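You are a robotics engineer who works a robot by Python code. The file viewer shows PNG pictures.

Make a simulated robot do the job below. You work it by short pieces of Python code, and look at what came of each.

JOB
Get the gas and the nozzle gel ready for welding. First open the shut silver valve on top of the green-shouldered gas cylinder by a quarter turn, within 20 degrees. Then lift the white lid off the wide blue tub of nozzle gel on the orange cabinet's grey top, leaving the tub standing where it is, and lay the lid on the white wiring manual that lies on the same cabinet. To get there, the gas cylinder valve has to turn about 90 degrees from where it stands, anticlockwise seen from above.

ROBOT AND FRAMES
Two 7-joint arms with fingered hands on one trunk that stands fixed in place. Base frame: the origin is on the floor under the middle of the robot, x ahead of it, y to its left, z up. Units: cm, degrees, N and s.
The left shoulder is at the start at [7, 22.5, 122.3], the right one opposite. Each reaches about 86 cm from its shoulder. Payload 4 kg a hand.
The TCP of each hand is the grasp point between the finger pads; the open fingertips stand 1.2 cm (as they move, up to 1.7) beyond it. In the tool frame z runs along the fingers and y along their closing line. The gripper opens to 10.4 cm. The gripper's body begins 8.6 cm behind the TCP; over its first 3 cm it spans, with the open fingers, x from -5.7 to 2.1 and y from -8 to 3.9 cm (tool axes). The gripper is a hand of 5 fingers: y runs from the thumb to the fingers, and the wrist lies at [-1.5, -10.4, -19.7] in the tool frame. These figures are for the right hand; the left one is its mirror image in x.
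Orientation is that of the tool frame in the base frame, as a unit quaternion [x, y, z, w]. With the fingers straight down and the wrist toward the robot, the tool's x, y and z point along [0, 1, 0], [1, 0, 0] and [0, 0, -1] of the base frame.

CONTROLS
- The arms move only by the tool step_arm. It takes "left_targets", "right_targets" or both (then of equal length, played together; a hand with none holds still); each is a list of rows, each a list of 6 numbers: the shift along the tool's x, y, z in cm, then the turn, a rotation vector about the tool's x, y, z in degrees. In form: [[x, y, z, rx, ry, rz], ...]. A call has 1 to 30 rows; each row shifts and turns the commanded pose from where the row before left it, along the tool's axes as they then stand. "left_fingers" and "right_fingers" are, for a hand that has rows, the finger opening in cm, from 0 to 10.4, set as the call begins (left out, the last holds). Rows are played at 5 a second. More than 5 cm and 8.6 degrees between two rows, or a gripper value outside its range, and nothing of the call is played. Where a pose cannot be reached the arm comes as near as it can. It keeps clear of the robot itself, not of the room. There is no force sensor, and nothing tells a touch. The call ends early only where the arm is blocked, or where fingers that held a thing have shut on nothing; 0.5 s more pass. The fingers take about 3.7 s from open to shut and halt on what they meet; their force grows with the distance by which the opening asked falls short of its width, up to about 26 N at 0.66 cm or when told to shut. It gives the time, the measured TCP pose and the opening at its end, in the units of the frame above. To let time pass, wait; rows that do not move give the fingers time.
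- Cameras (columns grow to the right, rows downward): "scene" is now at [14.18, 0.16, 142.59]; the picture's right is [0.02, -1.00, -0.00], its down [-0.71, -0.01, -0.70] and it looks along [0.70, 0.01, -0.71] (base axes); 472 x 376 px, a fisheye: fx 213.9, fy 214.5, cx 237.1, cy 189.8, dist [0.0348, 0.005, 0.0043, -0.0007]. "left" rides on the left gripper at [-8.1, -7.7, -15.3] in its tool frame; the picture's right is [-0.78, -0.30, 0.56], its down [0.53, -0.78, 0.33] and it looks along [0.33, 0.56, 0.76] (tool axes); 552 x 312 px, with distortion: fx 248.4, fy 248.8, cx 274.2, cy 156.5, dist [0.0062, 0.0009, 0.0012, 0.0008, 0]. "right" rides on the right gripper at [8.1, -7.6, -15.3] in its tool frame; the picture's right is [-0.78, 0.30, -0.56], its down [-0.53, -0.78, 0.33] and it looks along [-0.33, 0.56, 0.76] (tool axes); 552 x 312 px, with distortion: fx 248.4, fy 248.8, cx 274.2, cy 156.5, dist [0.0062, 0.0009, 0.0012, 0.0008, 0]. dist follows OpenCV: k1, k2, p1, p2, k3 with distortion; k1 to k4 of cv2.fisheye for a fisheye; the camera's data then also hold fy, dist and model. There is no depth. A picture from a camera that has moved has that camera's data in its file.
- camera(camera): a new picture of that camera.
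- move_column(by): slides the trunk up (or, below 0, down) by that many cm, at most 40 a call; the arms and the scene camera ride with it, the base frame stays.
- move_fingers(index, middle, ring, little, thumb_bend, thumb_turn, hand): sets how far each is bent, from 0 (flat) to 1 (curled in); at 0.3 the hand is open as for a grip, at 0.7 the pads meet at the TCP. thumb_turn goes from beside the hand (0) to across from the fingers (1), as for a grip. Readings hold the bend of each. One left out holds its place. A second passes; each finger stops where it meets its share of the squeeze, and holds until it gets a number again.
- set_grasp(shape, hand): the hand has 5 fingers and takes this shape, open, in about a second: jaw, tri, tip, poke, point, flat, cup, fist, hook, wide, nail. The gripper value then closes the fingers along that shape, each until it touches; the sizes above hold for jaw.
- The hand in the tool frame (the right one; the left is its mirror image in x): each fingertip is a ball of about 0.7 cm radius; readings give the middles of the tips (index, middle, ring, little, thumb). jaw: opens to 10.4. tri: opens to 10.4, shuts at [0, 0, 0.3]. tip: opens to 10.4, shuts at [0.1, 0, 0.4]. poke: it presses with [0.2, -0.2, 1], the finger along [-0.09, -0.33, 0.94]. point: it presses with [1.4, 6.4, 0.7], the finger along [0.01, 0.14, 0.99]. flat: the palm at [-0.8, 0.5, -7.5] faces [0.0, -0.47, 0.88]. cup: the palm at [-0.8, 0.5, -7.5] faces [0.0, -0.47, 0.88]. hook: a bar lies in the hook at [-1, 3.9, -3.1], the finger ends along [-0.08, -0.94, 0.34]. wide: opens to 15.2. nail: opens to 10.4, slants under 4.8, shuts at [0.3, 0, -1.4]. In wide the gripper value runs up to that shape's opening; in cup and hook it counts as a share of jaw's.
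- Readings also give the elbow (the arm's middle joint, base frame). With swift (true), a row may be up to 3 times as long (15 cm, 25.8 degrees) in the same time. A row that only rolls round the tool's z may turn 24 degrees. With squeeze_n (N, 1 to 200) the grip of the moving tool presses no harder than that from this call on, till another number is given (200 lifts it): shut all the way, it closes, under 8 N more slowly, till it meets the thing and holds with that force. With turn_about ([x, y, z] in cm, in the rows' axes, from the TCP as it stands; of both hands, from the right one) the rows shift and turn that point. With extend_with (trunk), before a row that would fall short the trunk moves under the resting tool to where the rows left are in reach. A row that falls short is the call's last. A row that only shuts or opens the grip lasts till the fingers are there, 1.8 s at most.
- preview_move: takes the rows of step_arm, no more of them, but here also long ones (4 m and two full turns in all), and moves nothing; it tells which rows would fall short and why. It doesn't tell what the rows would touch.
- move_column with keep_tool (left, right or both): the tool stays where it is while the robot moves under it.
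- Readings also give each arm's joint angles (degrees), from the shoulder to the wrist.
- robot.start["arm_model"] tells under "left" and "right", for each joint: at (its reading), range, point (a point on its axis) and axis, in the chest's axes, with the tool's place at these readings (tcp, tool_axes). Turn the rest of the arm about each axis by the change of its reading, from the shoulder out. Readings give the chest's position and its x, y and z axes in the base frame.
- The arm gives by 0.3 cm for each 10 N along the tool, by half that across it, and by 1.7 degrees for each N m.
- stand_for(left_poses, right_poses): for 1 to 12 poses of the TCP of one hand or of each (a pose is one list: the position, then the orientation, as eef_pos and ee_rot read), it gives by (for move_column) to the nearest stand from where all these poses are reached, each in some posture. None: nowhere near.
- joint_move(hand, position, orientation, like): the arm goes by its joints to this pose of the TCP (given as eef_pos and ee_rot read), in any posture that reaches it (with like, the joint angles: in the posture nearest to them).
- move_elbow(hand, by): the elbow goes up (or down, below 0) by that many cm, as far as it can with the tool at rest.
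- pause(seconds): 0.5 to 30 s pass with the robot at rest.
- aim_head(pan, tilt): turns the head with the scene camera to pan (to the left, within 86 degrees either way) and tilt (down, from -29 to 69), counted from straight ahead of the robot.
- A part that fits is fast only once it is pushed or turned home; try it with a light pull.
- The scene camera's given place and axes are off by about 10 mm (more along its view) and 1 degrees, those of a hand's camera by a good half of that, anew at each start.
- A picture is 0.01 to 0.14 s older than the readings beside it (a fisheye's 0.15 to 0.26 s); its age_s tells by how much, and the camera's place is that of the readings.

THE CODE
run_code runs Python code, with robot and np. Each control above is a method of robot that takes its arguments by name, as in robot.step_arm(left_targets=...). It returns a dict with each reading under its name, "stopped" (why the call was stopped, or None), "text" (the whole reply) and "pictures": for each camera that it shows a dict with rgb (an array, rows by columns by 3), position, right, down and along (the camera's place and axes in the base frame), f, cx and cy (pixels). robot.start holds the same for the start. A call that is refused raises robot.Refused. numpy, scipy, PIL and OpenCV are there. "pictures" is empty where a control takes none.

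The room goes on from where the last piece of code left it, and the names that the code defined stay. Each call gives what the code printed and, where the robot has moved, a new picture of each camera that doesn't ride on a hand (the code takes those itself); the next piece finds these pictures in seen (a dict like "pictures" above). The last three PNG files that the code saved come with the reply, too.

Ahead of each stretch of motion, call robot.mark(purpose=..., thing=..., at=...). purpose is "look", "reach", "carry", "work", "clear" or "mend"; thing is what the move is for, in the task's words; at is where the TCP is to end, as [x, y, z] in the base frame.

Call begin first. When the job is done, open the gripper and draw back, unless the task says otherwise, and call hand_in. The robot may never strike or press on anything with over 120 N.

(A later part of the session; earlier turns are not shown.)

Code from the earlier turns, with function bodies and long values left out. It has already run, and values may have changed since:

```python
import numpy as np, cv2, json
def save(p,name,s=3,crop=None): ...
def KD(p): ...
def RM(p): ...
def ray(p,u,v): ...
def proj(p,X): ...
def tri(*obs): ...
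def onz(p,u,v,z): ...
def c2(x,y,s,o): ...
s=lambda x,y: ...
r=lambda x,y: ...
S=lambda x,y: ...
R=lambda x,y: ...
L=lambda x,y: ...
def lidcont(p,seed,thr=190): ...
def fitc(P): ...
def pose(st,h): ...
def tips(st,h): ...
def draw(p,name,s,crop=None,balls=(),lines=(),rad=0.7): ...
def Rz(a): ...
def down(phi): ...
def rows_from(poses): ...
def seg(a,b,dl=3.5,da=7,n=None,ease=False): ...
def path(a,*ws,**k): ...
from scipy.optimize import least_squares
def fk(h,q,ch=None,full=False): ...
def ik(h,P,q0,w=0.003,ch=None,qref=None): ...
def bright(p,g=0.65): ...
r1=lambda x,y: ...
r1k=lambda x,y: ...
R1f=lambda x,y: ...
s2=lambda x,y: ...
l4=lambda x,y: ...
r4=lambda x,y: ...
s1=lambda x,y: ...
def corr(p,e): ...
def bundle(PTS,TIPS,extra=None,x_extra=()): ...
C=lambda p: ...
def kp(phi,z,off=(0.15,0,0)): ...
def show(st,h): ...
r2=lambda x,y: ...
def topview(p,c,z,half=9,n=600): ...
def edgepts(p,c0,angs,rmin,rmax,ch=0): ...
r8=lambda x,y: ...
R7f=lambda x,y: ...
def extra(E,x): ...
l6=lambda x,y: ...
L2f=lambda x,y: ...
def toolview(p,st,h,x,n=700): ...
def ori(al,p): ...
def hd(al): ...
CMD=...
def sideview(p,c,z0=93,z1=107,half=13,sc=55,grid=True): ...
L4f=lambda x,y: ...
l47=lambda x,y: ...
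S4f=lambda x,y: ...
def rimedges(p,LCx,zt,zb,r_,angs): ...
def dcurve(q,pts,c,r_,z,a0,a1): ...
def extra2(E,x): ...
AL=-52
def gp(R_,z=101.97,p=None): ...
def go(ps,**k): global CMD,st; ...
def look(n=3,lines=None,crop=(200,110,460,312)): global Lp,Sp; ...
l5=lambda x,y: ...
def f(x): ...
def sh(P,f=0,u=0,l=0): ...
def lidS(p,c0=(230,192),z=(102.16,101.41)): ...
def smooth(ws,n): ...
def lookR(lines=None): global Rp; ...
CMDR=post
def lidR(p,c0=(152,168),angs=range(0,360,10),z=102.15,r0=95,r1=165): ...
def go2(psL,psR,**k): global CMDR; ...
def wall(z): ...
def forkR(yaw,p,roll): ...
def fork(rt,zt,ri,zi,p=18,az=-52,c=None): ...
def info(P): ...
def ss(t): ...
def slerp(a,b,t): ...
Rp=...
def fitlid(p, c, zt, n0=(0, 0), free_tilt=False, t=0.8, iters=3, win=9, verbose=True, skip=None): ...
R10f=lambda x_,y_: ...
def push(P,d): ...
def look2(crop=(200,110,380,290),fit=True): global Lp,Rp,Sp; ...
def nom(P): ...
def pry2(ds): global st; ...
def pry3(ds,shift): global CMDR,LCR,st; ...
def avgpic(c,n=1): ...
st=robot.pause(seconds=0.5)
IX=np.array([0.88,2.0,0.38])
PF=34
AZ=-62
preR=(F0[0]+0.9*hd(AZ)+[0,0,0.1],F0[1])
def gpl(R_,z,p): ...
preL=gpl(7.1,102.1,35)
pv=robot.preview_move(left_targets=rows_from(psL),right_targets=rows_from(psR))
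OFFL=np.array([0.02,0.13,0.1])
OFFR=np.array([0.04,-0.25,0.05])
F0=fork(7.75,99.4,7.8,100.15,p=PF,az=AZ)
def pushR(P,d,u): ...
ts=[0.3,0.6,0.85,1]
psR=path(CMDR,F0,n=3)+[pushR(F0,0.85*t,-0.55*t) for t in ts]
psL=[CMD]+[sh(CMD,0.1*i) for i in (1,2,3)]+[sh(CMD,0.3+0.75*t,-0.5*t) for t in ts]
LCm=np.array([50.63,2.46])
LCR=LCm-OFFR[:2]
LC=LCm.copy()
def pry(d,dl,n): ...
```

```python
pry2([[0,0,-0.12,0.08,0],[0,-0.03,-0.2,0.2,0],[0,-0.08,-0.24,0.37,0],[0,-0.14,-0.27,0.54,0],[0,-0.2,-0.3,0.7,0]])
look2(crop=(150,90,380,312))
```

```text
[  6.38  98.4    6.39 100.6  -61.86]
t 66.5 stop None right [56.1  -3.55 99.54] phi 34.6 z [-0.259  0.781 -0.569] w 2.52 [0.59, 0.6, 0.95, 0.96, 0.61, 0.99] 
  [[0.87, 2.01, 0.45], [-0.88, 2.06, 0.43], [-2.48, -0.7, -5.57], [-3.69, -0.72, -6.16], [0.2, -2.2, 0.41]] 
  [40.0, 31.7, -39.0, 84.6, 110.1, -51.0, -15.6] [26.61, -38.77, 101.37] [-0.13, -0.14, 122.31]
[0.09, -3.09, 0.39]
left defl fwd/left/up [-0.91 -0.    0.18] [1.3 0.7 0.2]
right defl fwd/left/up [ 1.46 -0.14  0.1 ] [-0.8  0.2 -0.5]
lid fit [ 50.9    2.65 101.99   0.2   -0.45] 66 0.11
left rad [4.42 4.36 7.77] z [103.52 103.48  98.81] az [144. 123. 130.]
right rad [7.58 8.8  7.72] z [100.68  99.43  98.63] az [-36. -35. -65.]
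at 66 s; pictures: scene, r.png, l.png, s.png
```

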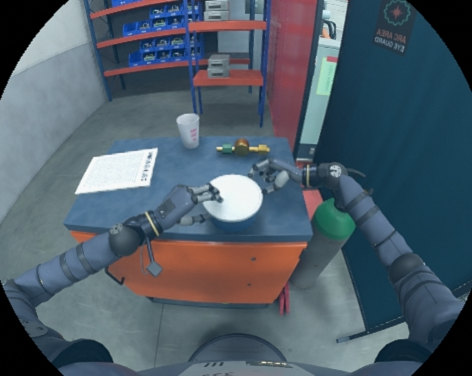

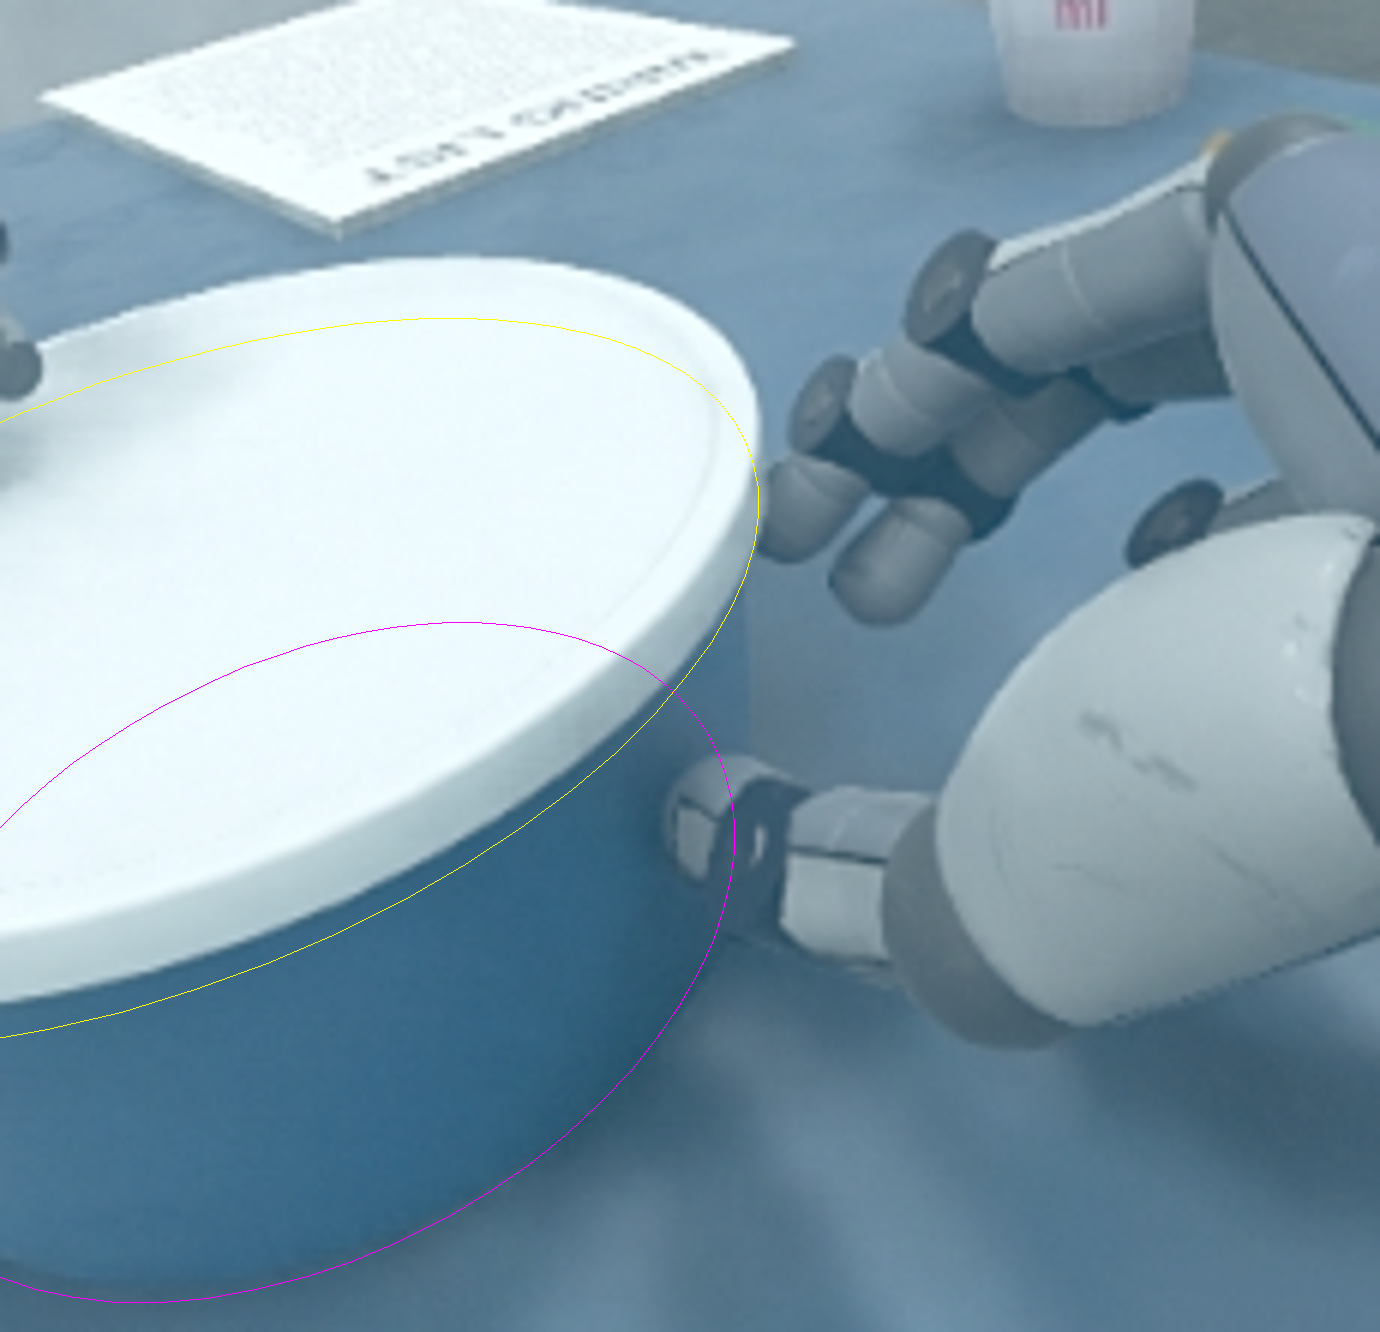

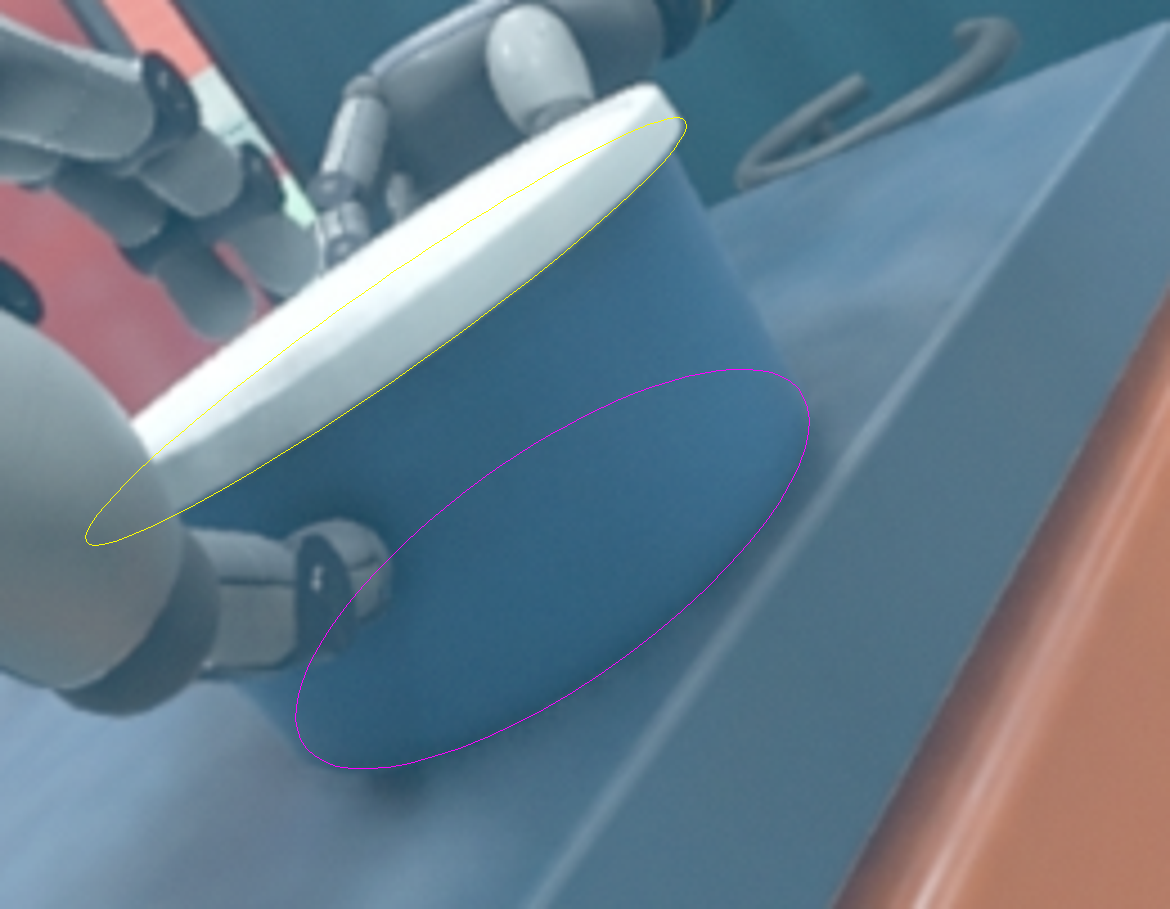

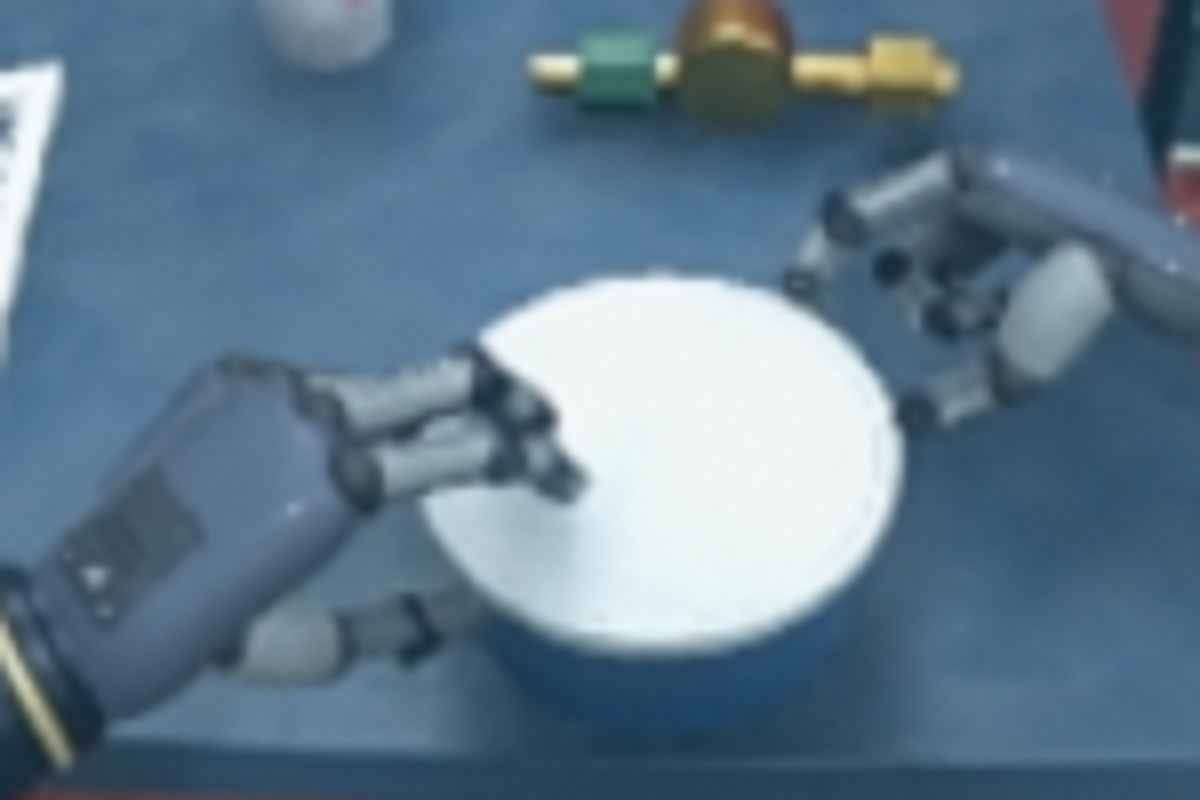

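```python
pry2([np.array([0,-0.1,-0.08,0.5,0])*t for t in (0.25,0.5,0.75,1)])
look2(crop=(150,90,380,312))
```

```text
[  6.38  98.3    6.31 101.1  -61.86]
t 67.8 stop None right [55.98 -3.58 99.83] phi 31.4 z [-0.057  0.817 -0.574] w 2.47 [0.59, 0.6, 0.95, 0.96, 0.61, 1.0] 
  [[0.81, 2.12, 0.39], [-0.88, 2.06, 0.43], [-2.48, -0.7, -5.57], [-3.69, -0.72, -6.16], [0.12, -2.06, 0.3]] 
  [33.1, 33.0, -35.5, 92.2, 108.3, -40.5, -24.2] [23.42, -39.51, 99.46] [-0.11, -0.02, 122.41]
[-0.11, -2.83, 0.27]
left defl fwd/left/up [-0.84  0.15  0.09] [1.3 0.8 0.3]
right defl fwd/left/up [1.36 0.01 0.12] [-1.1  0.1 -1.1]
lid fit [ 50.71   2.64 102.53  -2.42  -2.89] 67 0.22
left rad [4.17 4.23 7.53] z [103.43 103.39  99.  ] az [140. 118. 129.]
right rad [7.76 9.05 7.77] z [101.26 100.18  98.6 ] az [-37. -36. -62.]
at 68 s; pictures: scene, r.png, l.png, s.png
```

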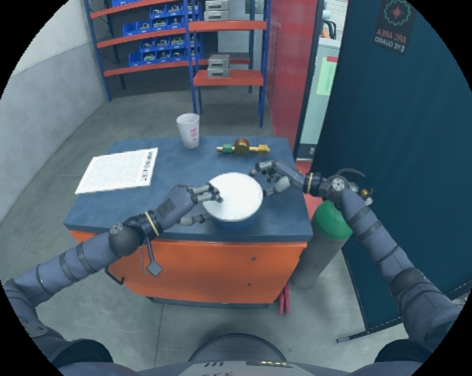

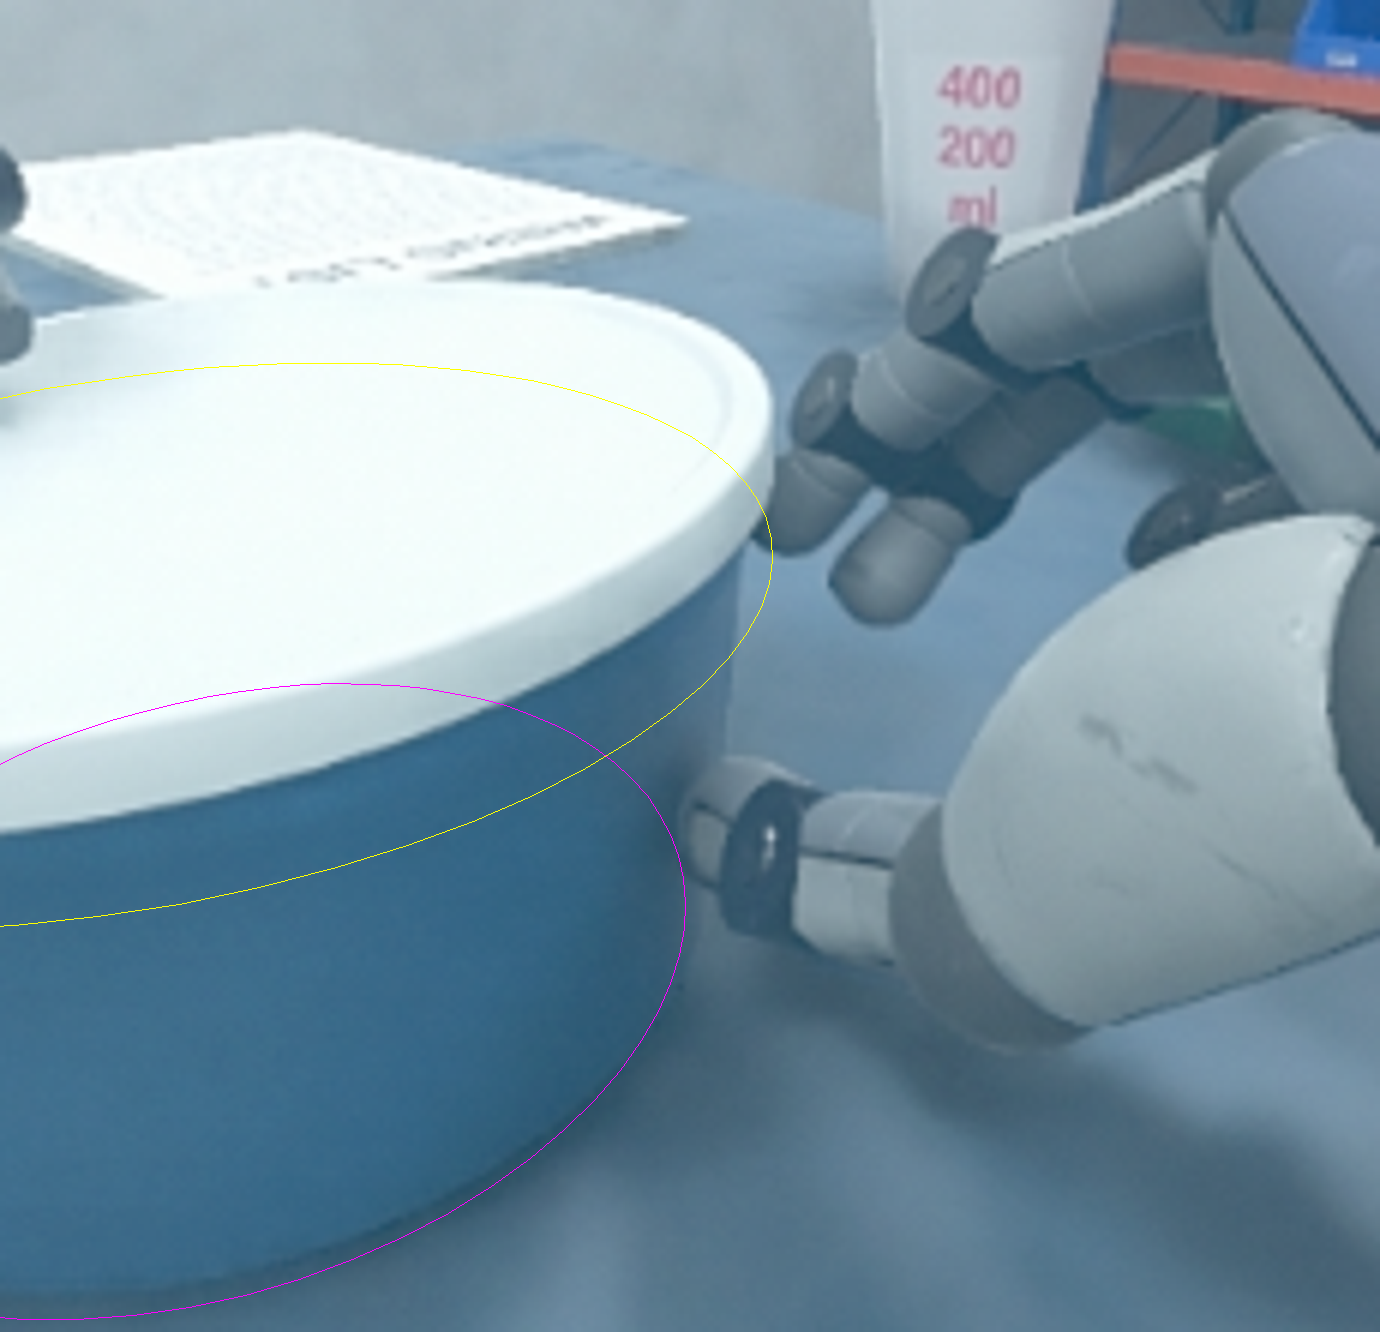

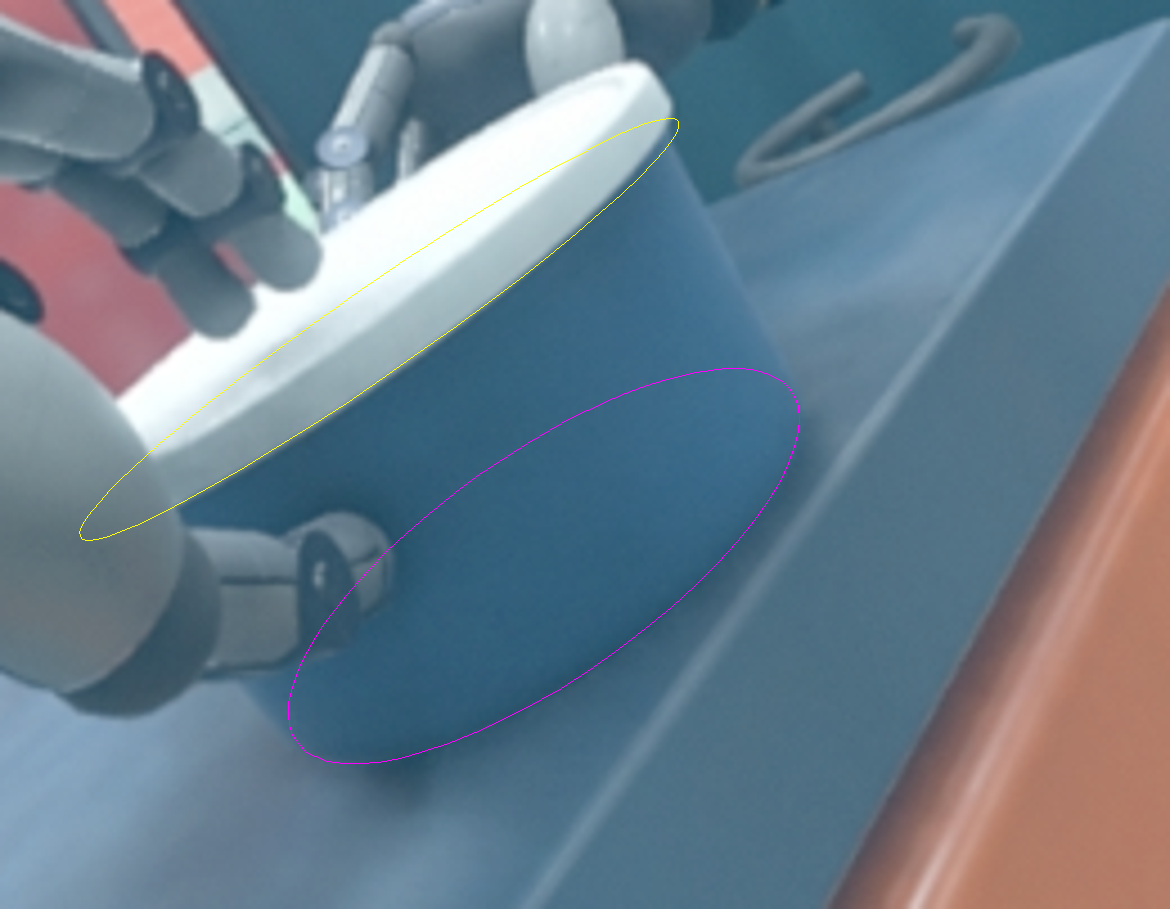

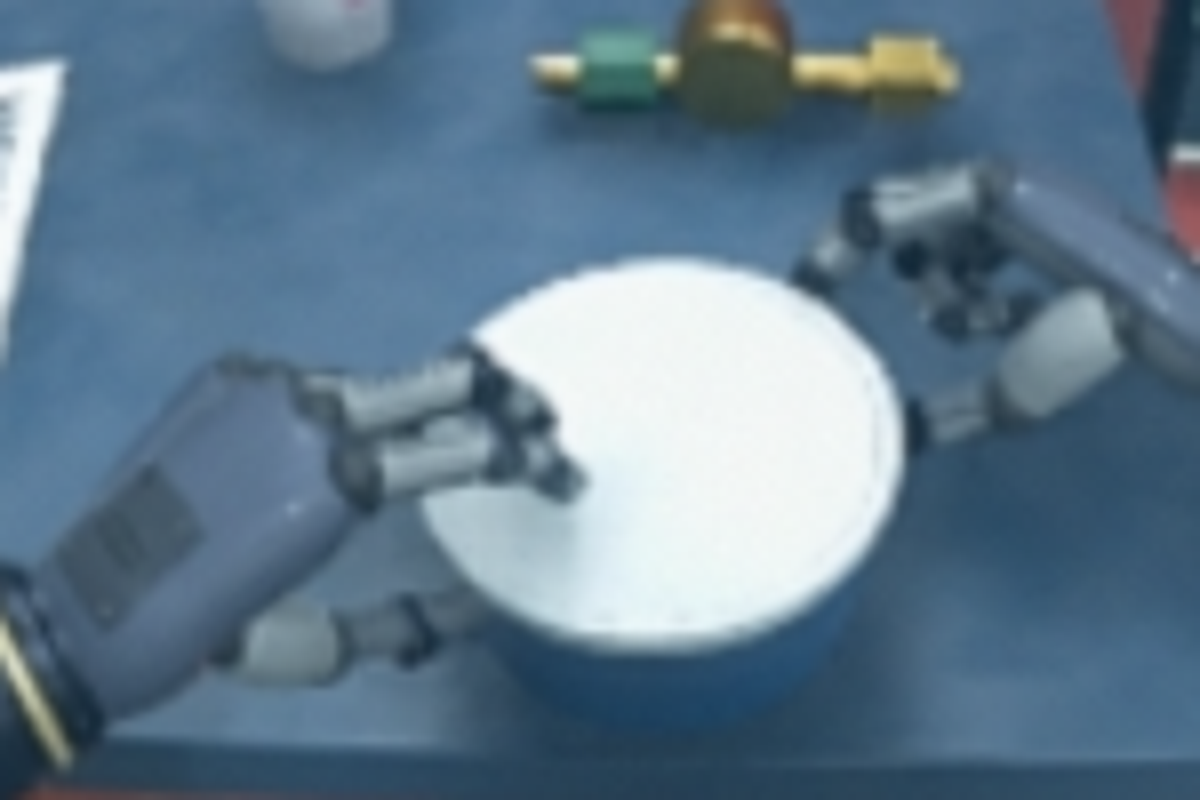

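```python
TUB=np.array([50.7,2.55]);LCm=TUB.copy();LC=np.array([50.65,2.47])
n0=nom(CMDR);ts=[0.25,0.5,0.75,1]
psR=[CMDR]+[fork(*(n0+np.array([1.6,0.12,1.3,0.12,0])*t)[:4],p=PF,az=n0[4]) for t in ts]
psL=[CMD]+[sh(CMD,-1.05*t,0.1*t) for t in ts]
P=psR[-1];Ic=P[0]+P[1].apply(IX-[0,-0.08,0.15]);inw=np.r_[LCR-Ic[:2],0];inw/=np.linalg.norm(inw)
CP=Ic+0.65*(inw*0.55+np.array([0,0,0.83]));cpt=P[1].inv().apply(CP-P[0])
def about(x,p): R_=forkR(x[0],p,x[1]);return (CP-R_.apply(cpt),R_)
def f(x):
    v=nom(about(x,32));return [v[0]-8.95,v[1]-v[3]-0.25]
x=least_squares(f,[130,100]).x;PE=about(x,32);print(x,nom(P).round(2),nom(PE).round(2))
n=10
for i in range(1,n+1):
    R_=slerp(P[1],PE[1],ss(i/n));psR.append((CP-R_.apply(cpt),R_));print(nom(psR[-1]).round(2),(np.linalg.norm((psR[-1][0]+R_.apply([-.88,2.06,.43]))[:2]-LCR)).round(2))
THL=np.array([0,-2.83,0.33])
def lpose(r,z,p): R_=ori(AL,p);return (np.r_[LC,z]-r*hd(AL)-OFFL-R_.apply(THL),R_)
T=psL[-1][0]+OFFL+psL[-1][1].apply(THL);r0=np.linalg.norm(T[:2]-LC);print(r0,T[2])
for i in range(1,n+1):
    t=ss(i/n);psL.append(lpose(r0+(8.25-r0)*min(1,3*i/n),T[2]+(99.3-T[2])*t,35+(12-35)*t))
print(np.linalg.norm(np.array(rows_from(psR))[:,3:],axis=1).max())
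print(robot.preview_move(left_targets=rows_from(psL),right_targets=rows_from(psR))['text'])
```

```text
[145.03267628 105.71722302] [  7.98  98.42   7.61 101.22 -61.86] [  8.95 101.59   7.47 101.34 -70.2 ]
[  8.02  98.55   7.6  101.22 -62.81] 8.91
[  8.08  98.76   7.58 101.21 -64.2 ] 8.86
[  8.18  99.06   7.56 101.21 -65.83] 8.78
[  8.3   99.43   7.54 101.21 -67.42] 8.7
[  8.45  99.86   7.52 101.23 -68.75] 8.62
[  8.59 100.32   7.5  101.25 -69.66] 8.54
[  8.72 100.75   7.49 101.27 -70.16] 8.48
[  8.83 101.12   7.48 101.3  -70.32] 8.44
[  8.9  101.41   7.47 101.32 -70.29] 8.41
[  8.95 101.59   7.47 101.34 -70.2 ] 8.39
7.72439874428304 98.9425194906663
6.754651372653594
every row is in reach
left fingertips at the last pose, as now bent (base frame): [[45.7, 7.5, 104.7], [47.0, 8.5, 104.7], [44.2, 14.7, 102.6], [44.7, 15.9, 102.6], [45.5, 8.9, 99.3]]
right fingertips at the last pose, as now bent (base frame): [[56.2, -2.4, 101.3], [56.6, -3.4, 100.0], [59.3, -9.0, 102.4], [60.0, -10.0, 101.8], [53.7, -5.8, 101.8]]
at 68 s; pictures: scene
```

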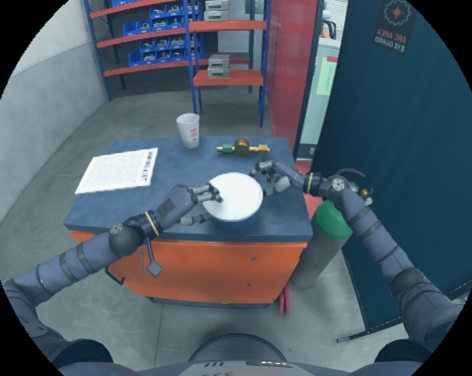

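```python
for i,t in enumerate(ts): psL[i+1]=sh(psL[i+1],-0.12*t)
robot.mark(purpose='reach',thing='white lid of the nozzle gel tub',at=psL[-1][0].round(1).tolist())
go2(psL,psR);look2(crop=(150,90,380,312))
```

```text
t 71.1 stop None left [ 45.87   8.79 102.17] phi -52.2 z [ 0.604 -0.77  -0.205] w 3.96 [0.54, 0.55, 0.95, 0.96, 0.55, 1.0] 
  [[-0.83, 2.78, 0.41], [0.77, 2.69, 0.37], [2.5, -0.77, -5.64], [3.66, -0.97, -6.23], [0.02, -2.83, 0.24]] 
  [-7.3, 30.3, -14.9, 115.1, -25.8, 31.4, 60.9] [5.42, 38.4, 93.54] [0.1, 0.0, 122.21]
cmd [ 45.71   8.63 102.04]
t 71.1 stop None right [ 55.32  -4.55 101.22] phi 46.5 z [-0.694  0.488 -0.529] w 2.47 [0.6, 0.6, 0.95, 0.96, 0.6, 1.0] 
  [[0.81, 1.85, 0.57], [-0.88, 2.06, 0.43], [-2.48, -0.7, -5.57], [-3.69, -0.72, -6.16], [-0.03, -2.15, 0.33]] 
  [62.0, 25.5, -52.6, 64.7, 109.8, -80.8, 8.1] [34.5, -35.19, 109.04] [0.1, 0.0, 122.21]
cmdR [ 55.26  -4.39 101.28]
left defl fwd/left/up [0.06 0.12 0.03] [-0.1 -0.1  0.1]
right defl fwd/left/up [-0.05  0.07 -0.11] [ 0.1 -0.  -0. ]
lid fit [ 49.67   2.16 102.24  -2.37  -1.35] 73 0.15
left rad [6.6  6.91 7.99] z [104.81 104.73  99.35] az [126. 112. 120.]
right rad [7.85 8.87 9.01] z [101.16  99.8  101.51] az [-37. -38. -64.]
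at 71 s; pictures: scene, r.png, l.png, s.png
```

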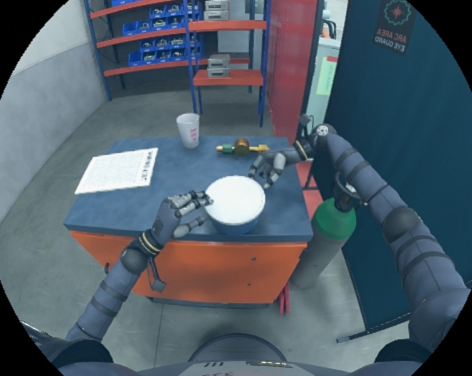

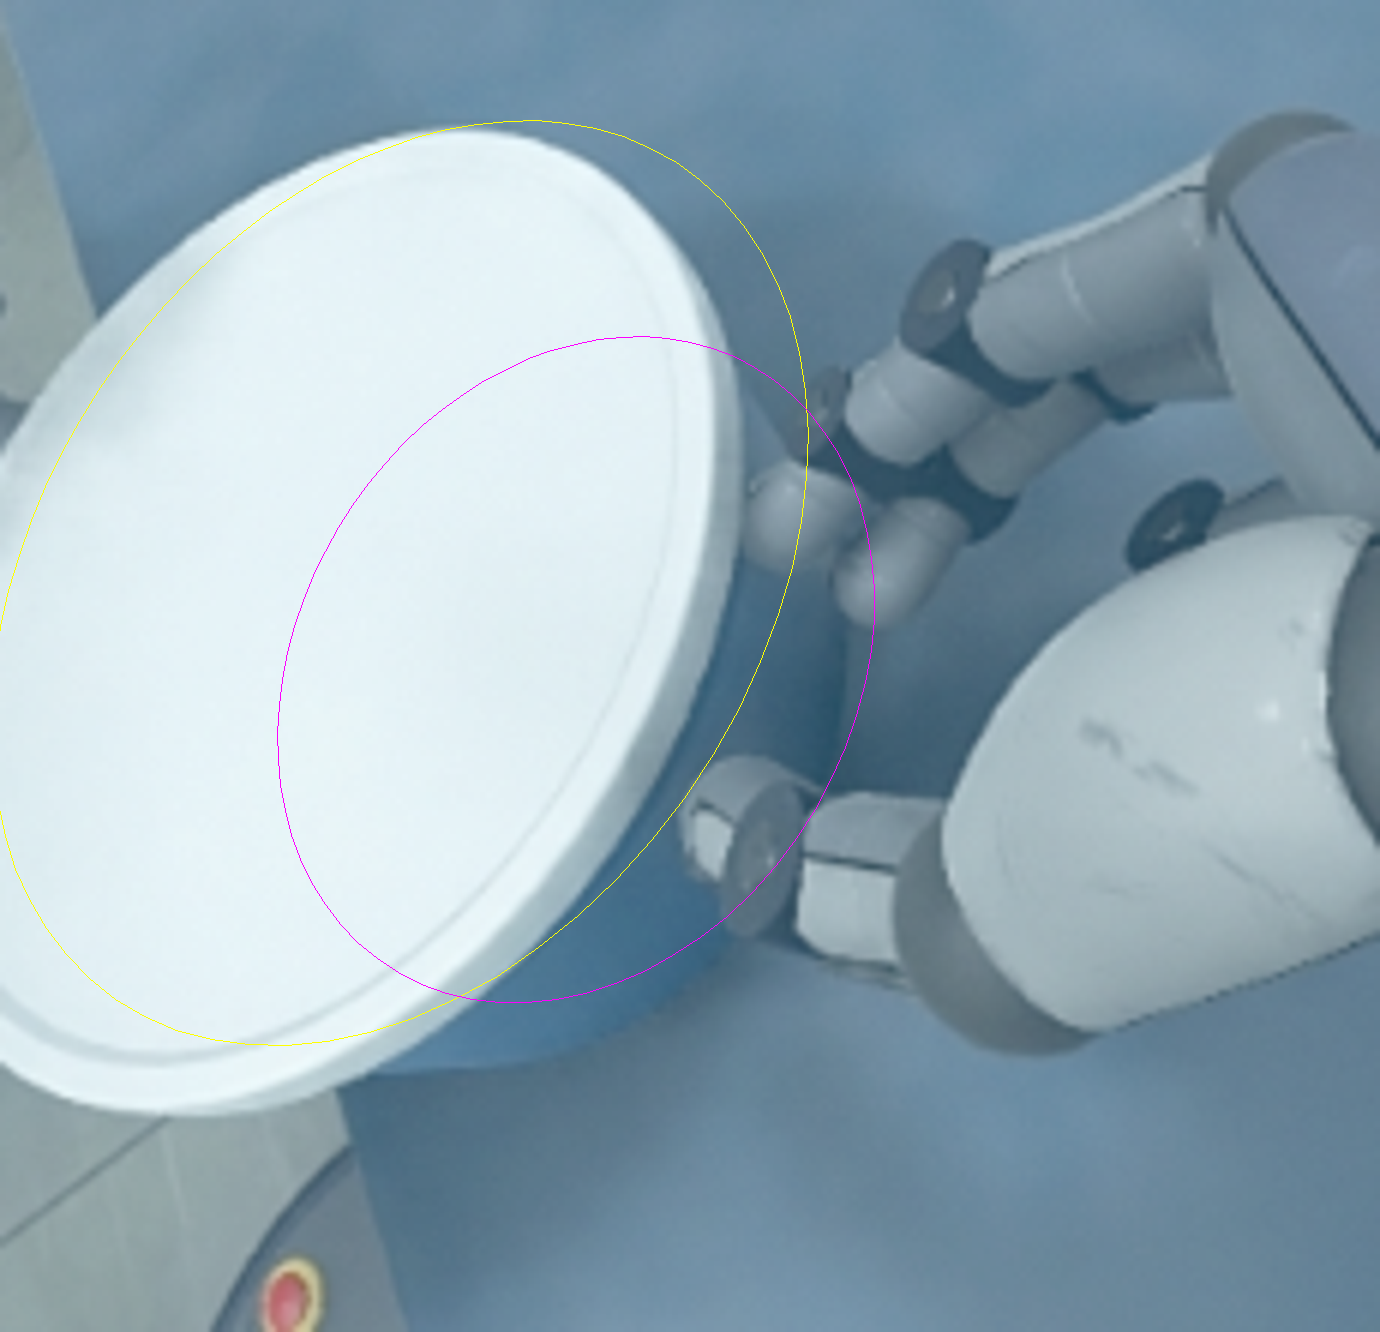

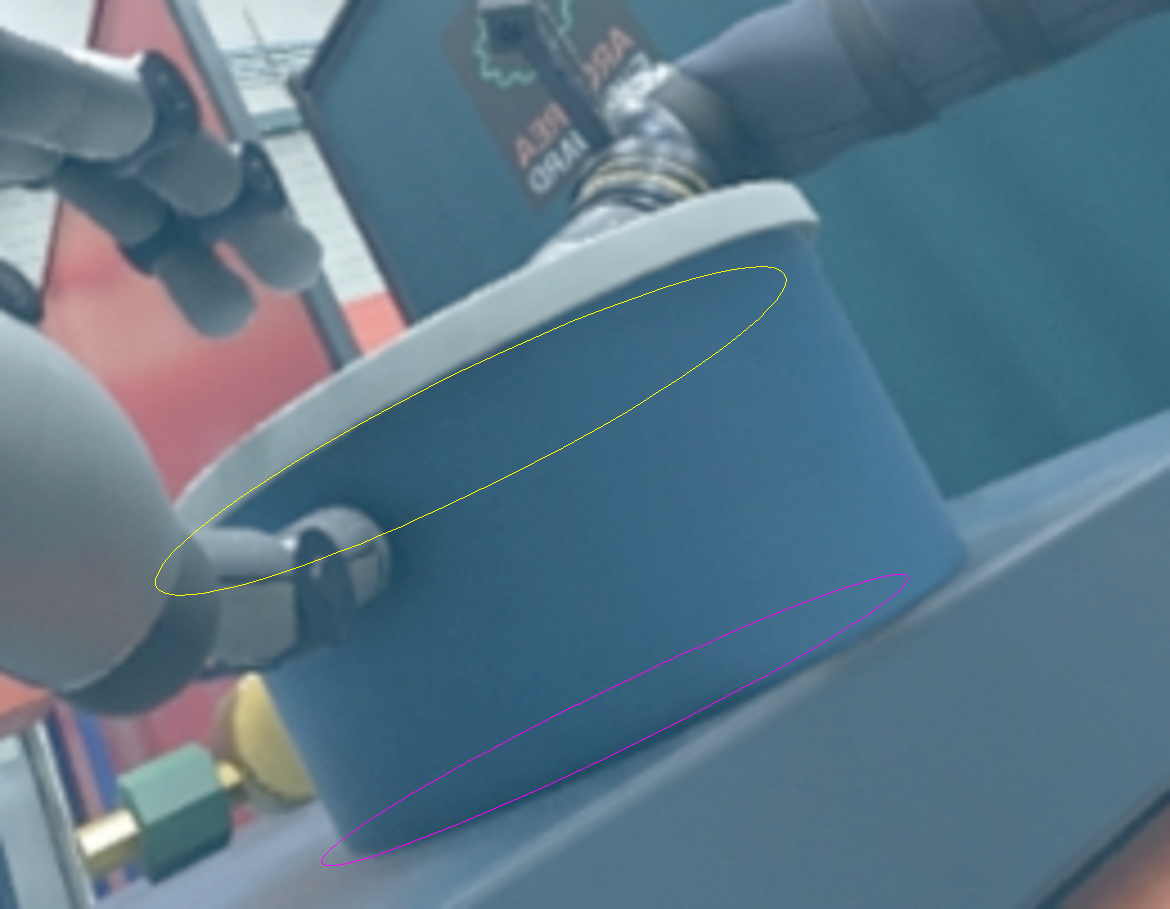

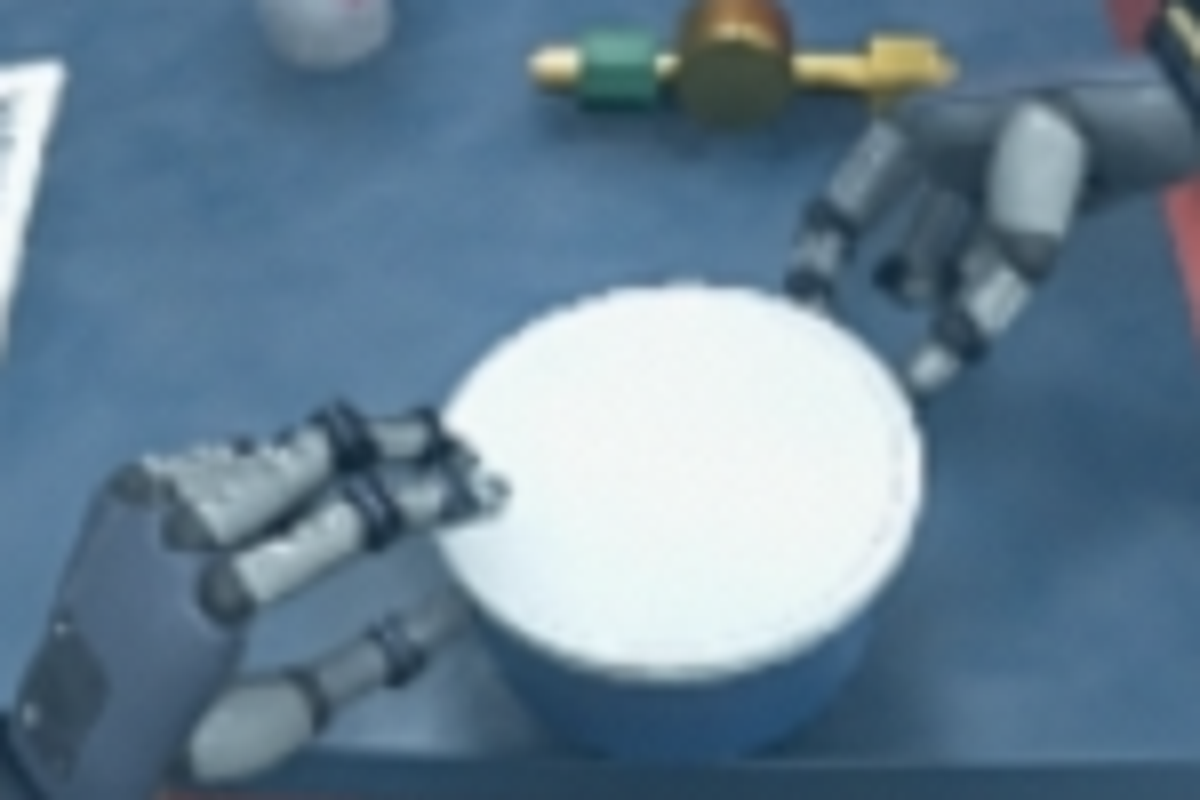

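```python
robot.mark(purpose='work',thing='white lid of the nozzle gel tub',at=(CMDR[0]+3*hd(113)+[0,0,1.7]).round(1).tolist())
st=robot.move_fingers(middle=0.93,hand='right');show(st,'right')
LCm=np.array([49.7,2.15]);LC=np.array([49.7,2.05])
ws=[(0,0.3),(0.03,0.7),(0.1,1.1),(0.25,1.45),(0.55,1.7)]
psR=[CMDR]+[(CMDR[0]+a_*hd(135)+[0,0,u],CMDR[1]) for a_,u in ws]
st=robot.step_arm(right_targets=rows_from(psR));CMDR=psR[-1];show(st,'right')
look2(crop=(150,90,380,312),fit=False);x=fitlid(Rp,[49.4,2.5],103,n0=(-5,-6),free_tilt=True)
```

```text
t 72.4 stop None right [ 55.32  -4.59 101.41] phi 46.5 z [-0.694  0.488 -0.529] w 2.71 [0.6, 0.83, 0.95, 0.96, 0.6, 1.0] 
  [[0.9, 2.03, 0.37], [-1.0, -1.66, -2.17], [-2.48, -0.7, -5.57], [-3.69, -0.72, -6.16], [-0.03, -2.15, 0.33]] 
  [62.0, 25.6, -52.6, 64.9, 109.8, -80.8, 8.3] [34.55, -35.19, 109.32] [0.1, -0.01, 122.21]
t 73.9 stop None right [ 54.97  -4.15 103.03] phi 46.5 z [-0.694  0.488 -0.529] w 2.74 [0.59, 0.92, 0.95, 0.96, 0.6, 1.0] 
  [[0.9, 2.03, 0.37], [-0.96, -1.31, -4.38], [-2.48, -0.7, -5.57], [-3.69, -0.72, -6.16], [-0.03, -2.15, 0.33]] 
  [63.3, 26.5, -53.5, 67.2, 110.9, -80.3, 10.5] [34.76, -35.53, 109.82] [0.05, -0.06, 122.45]
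left defl fwd/left/up [0.05 0.09 0.03] [-0.2 -0.2 -0.1]
right defl fwd/left/up [-0.04  0.11 -0.  ] [ 0.1 -0.  -0. ]
left rad [6.64 6.93 8.01] z [104.81 104.73  99.35] az [126. 113. 120.]
right rad [ 7.45 12.5   8.48] z [103.11 104.86 103.32] az [-35. -52. -65.]
lid fit [ 49.25   2.54 102.81  -4.7   -8.24] 66 0.13
at 74 s; pictures: scene, r.png, l.png, s.png
```

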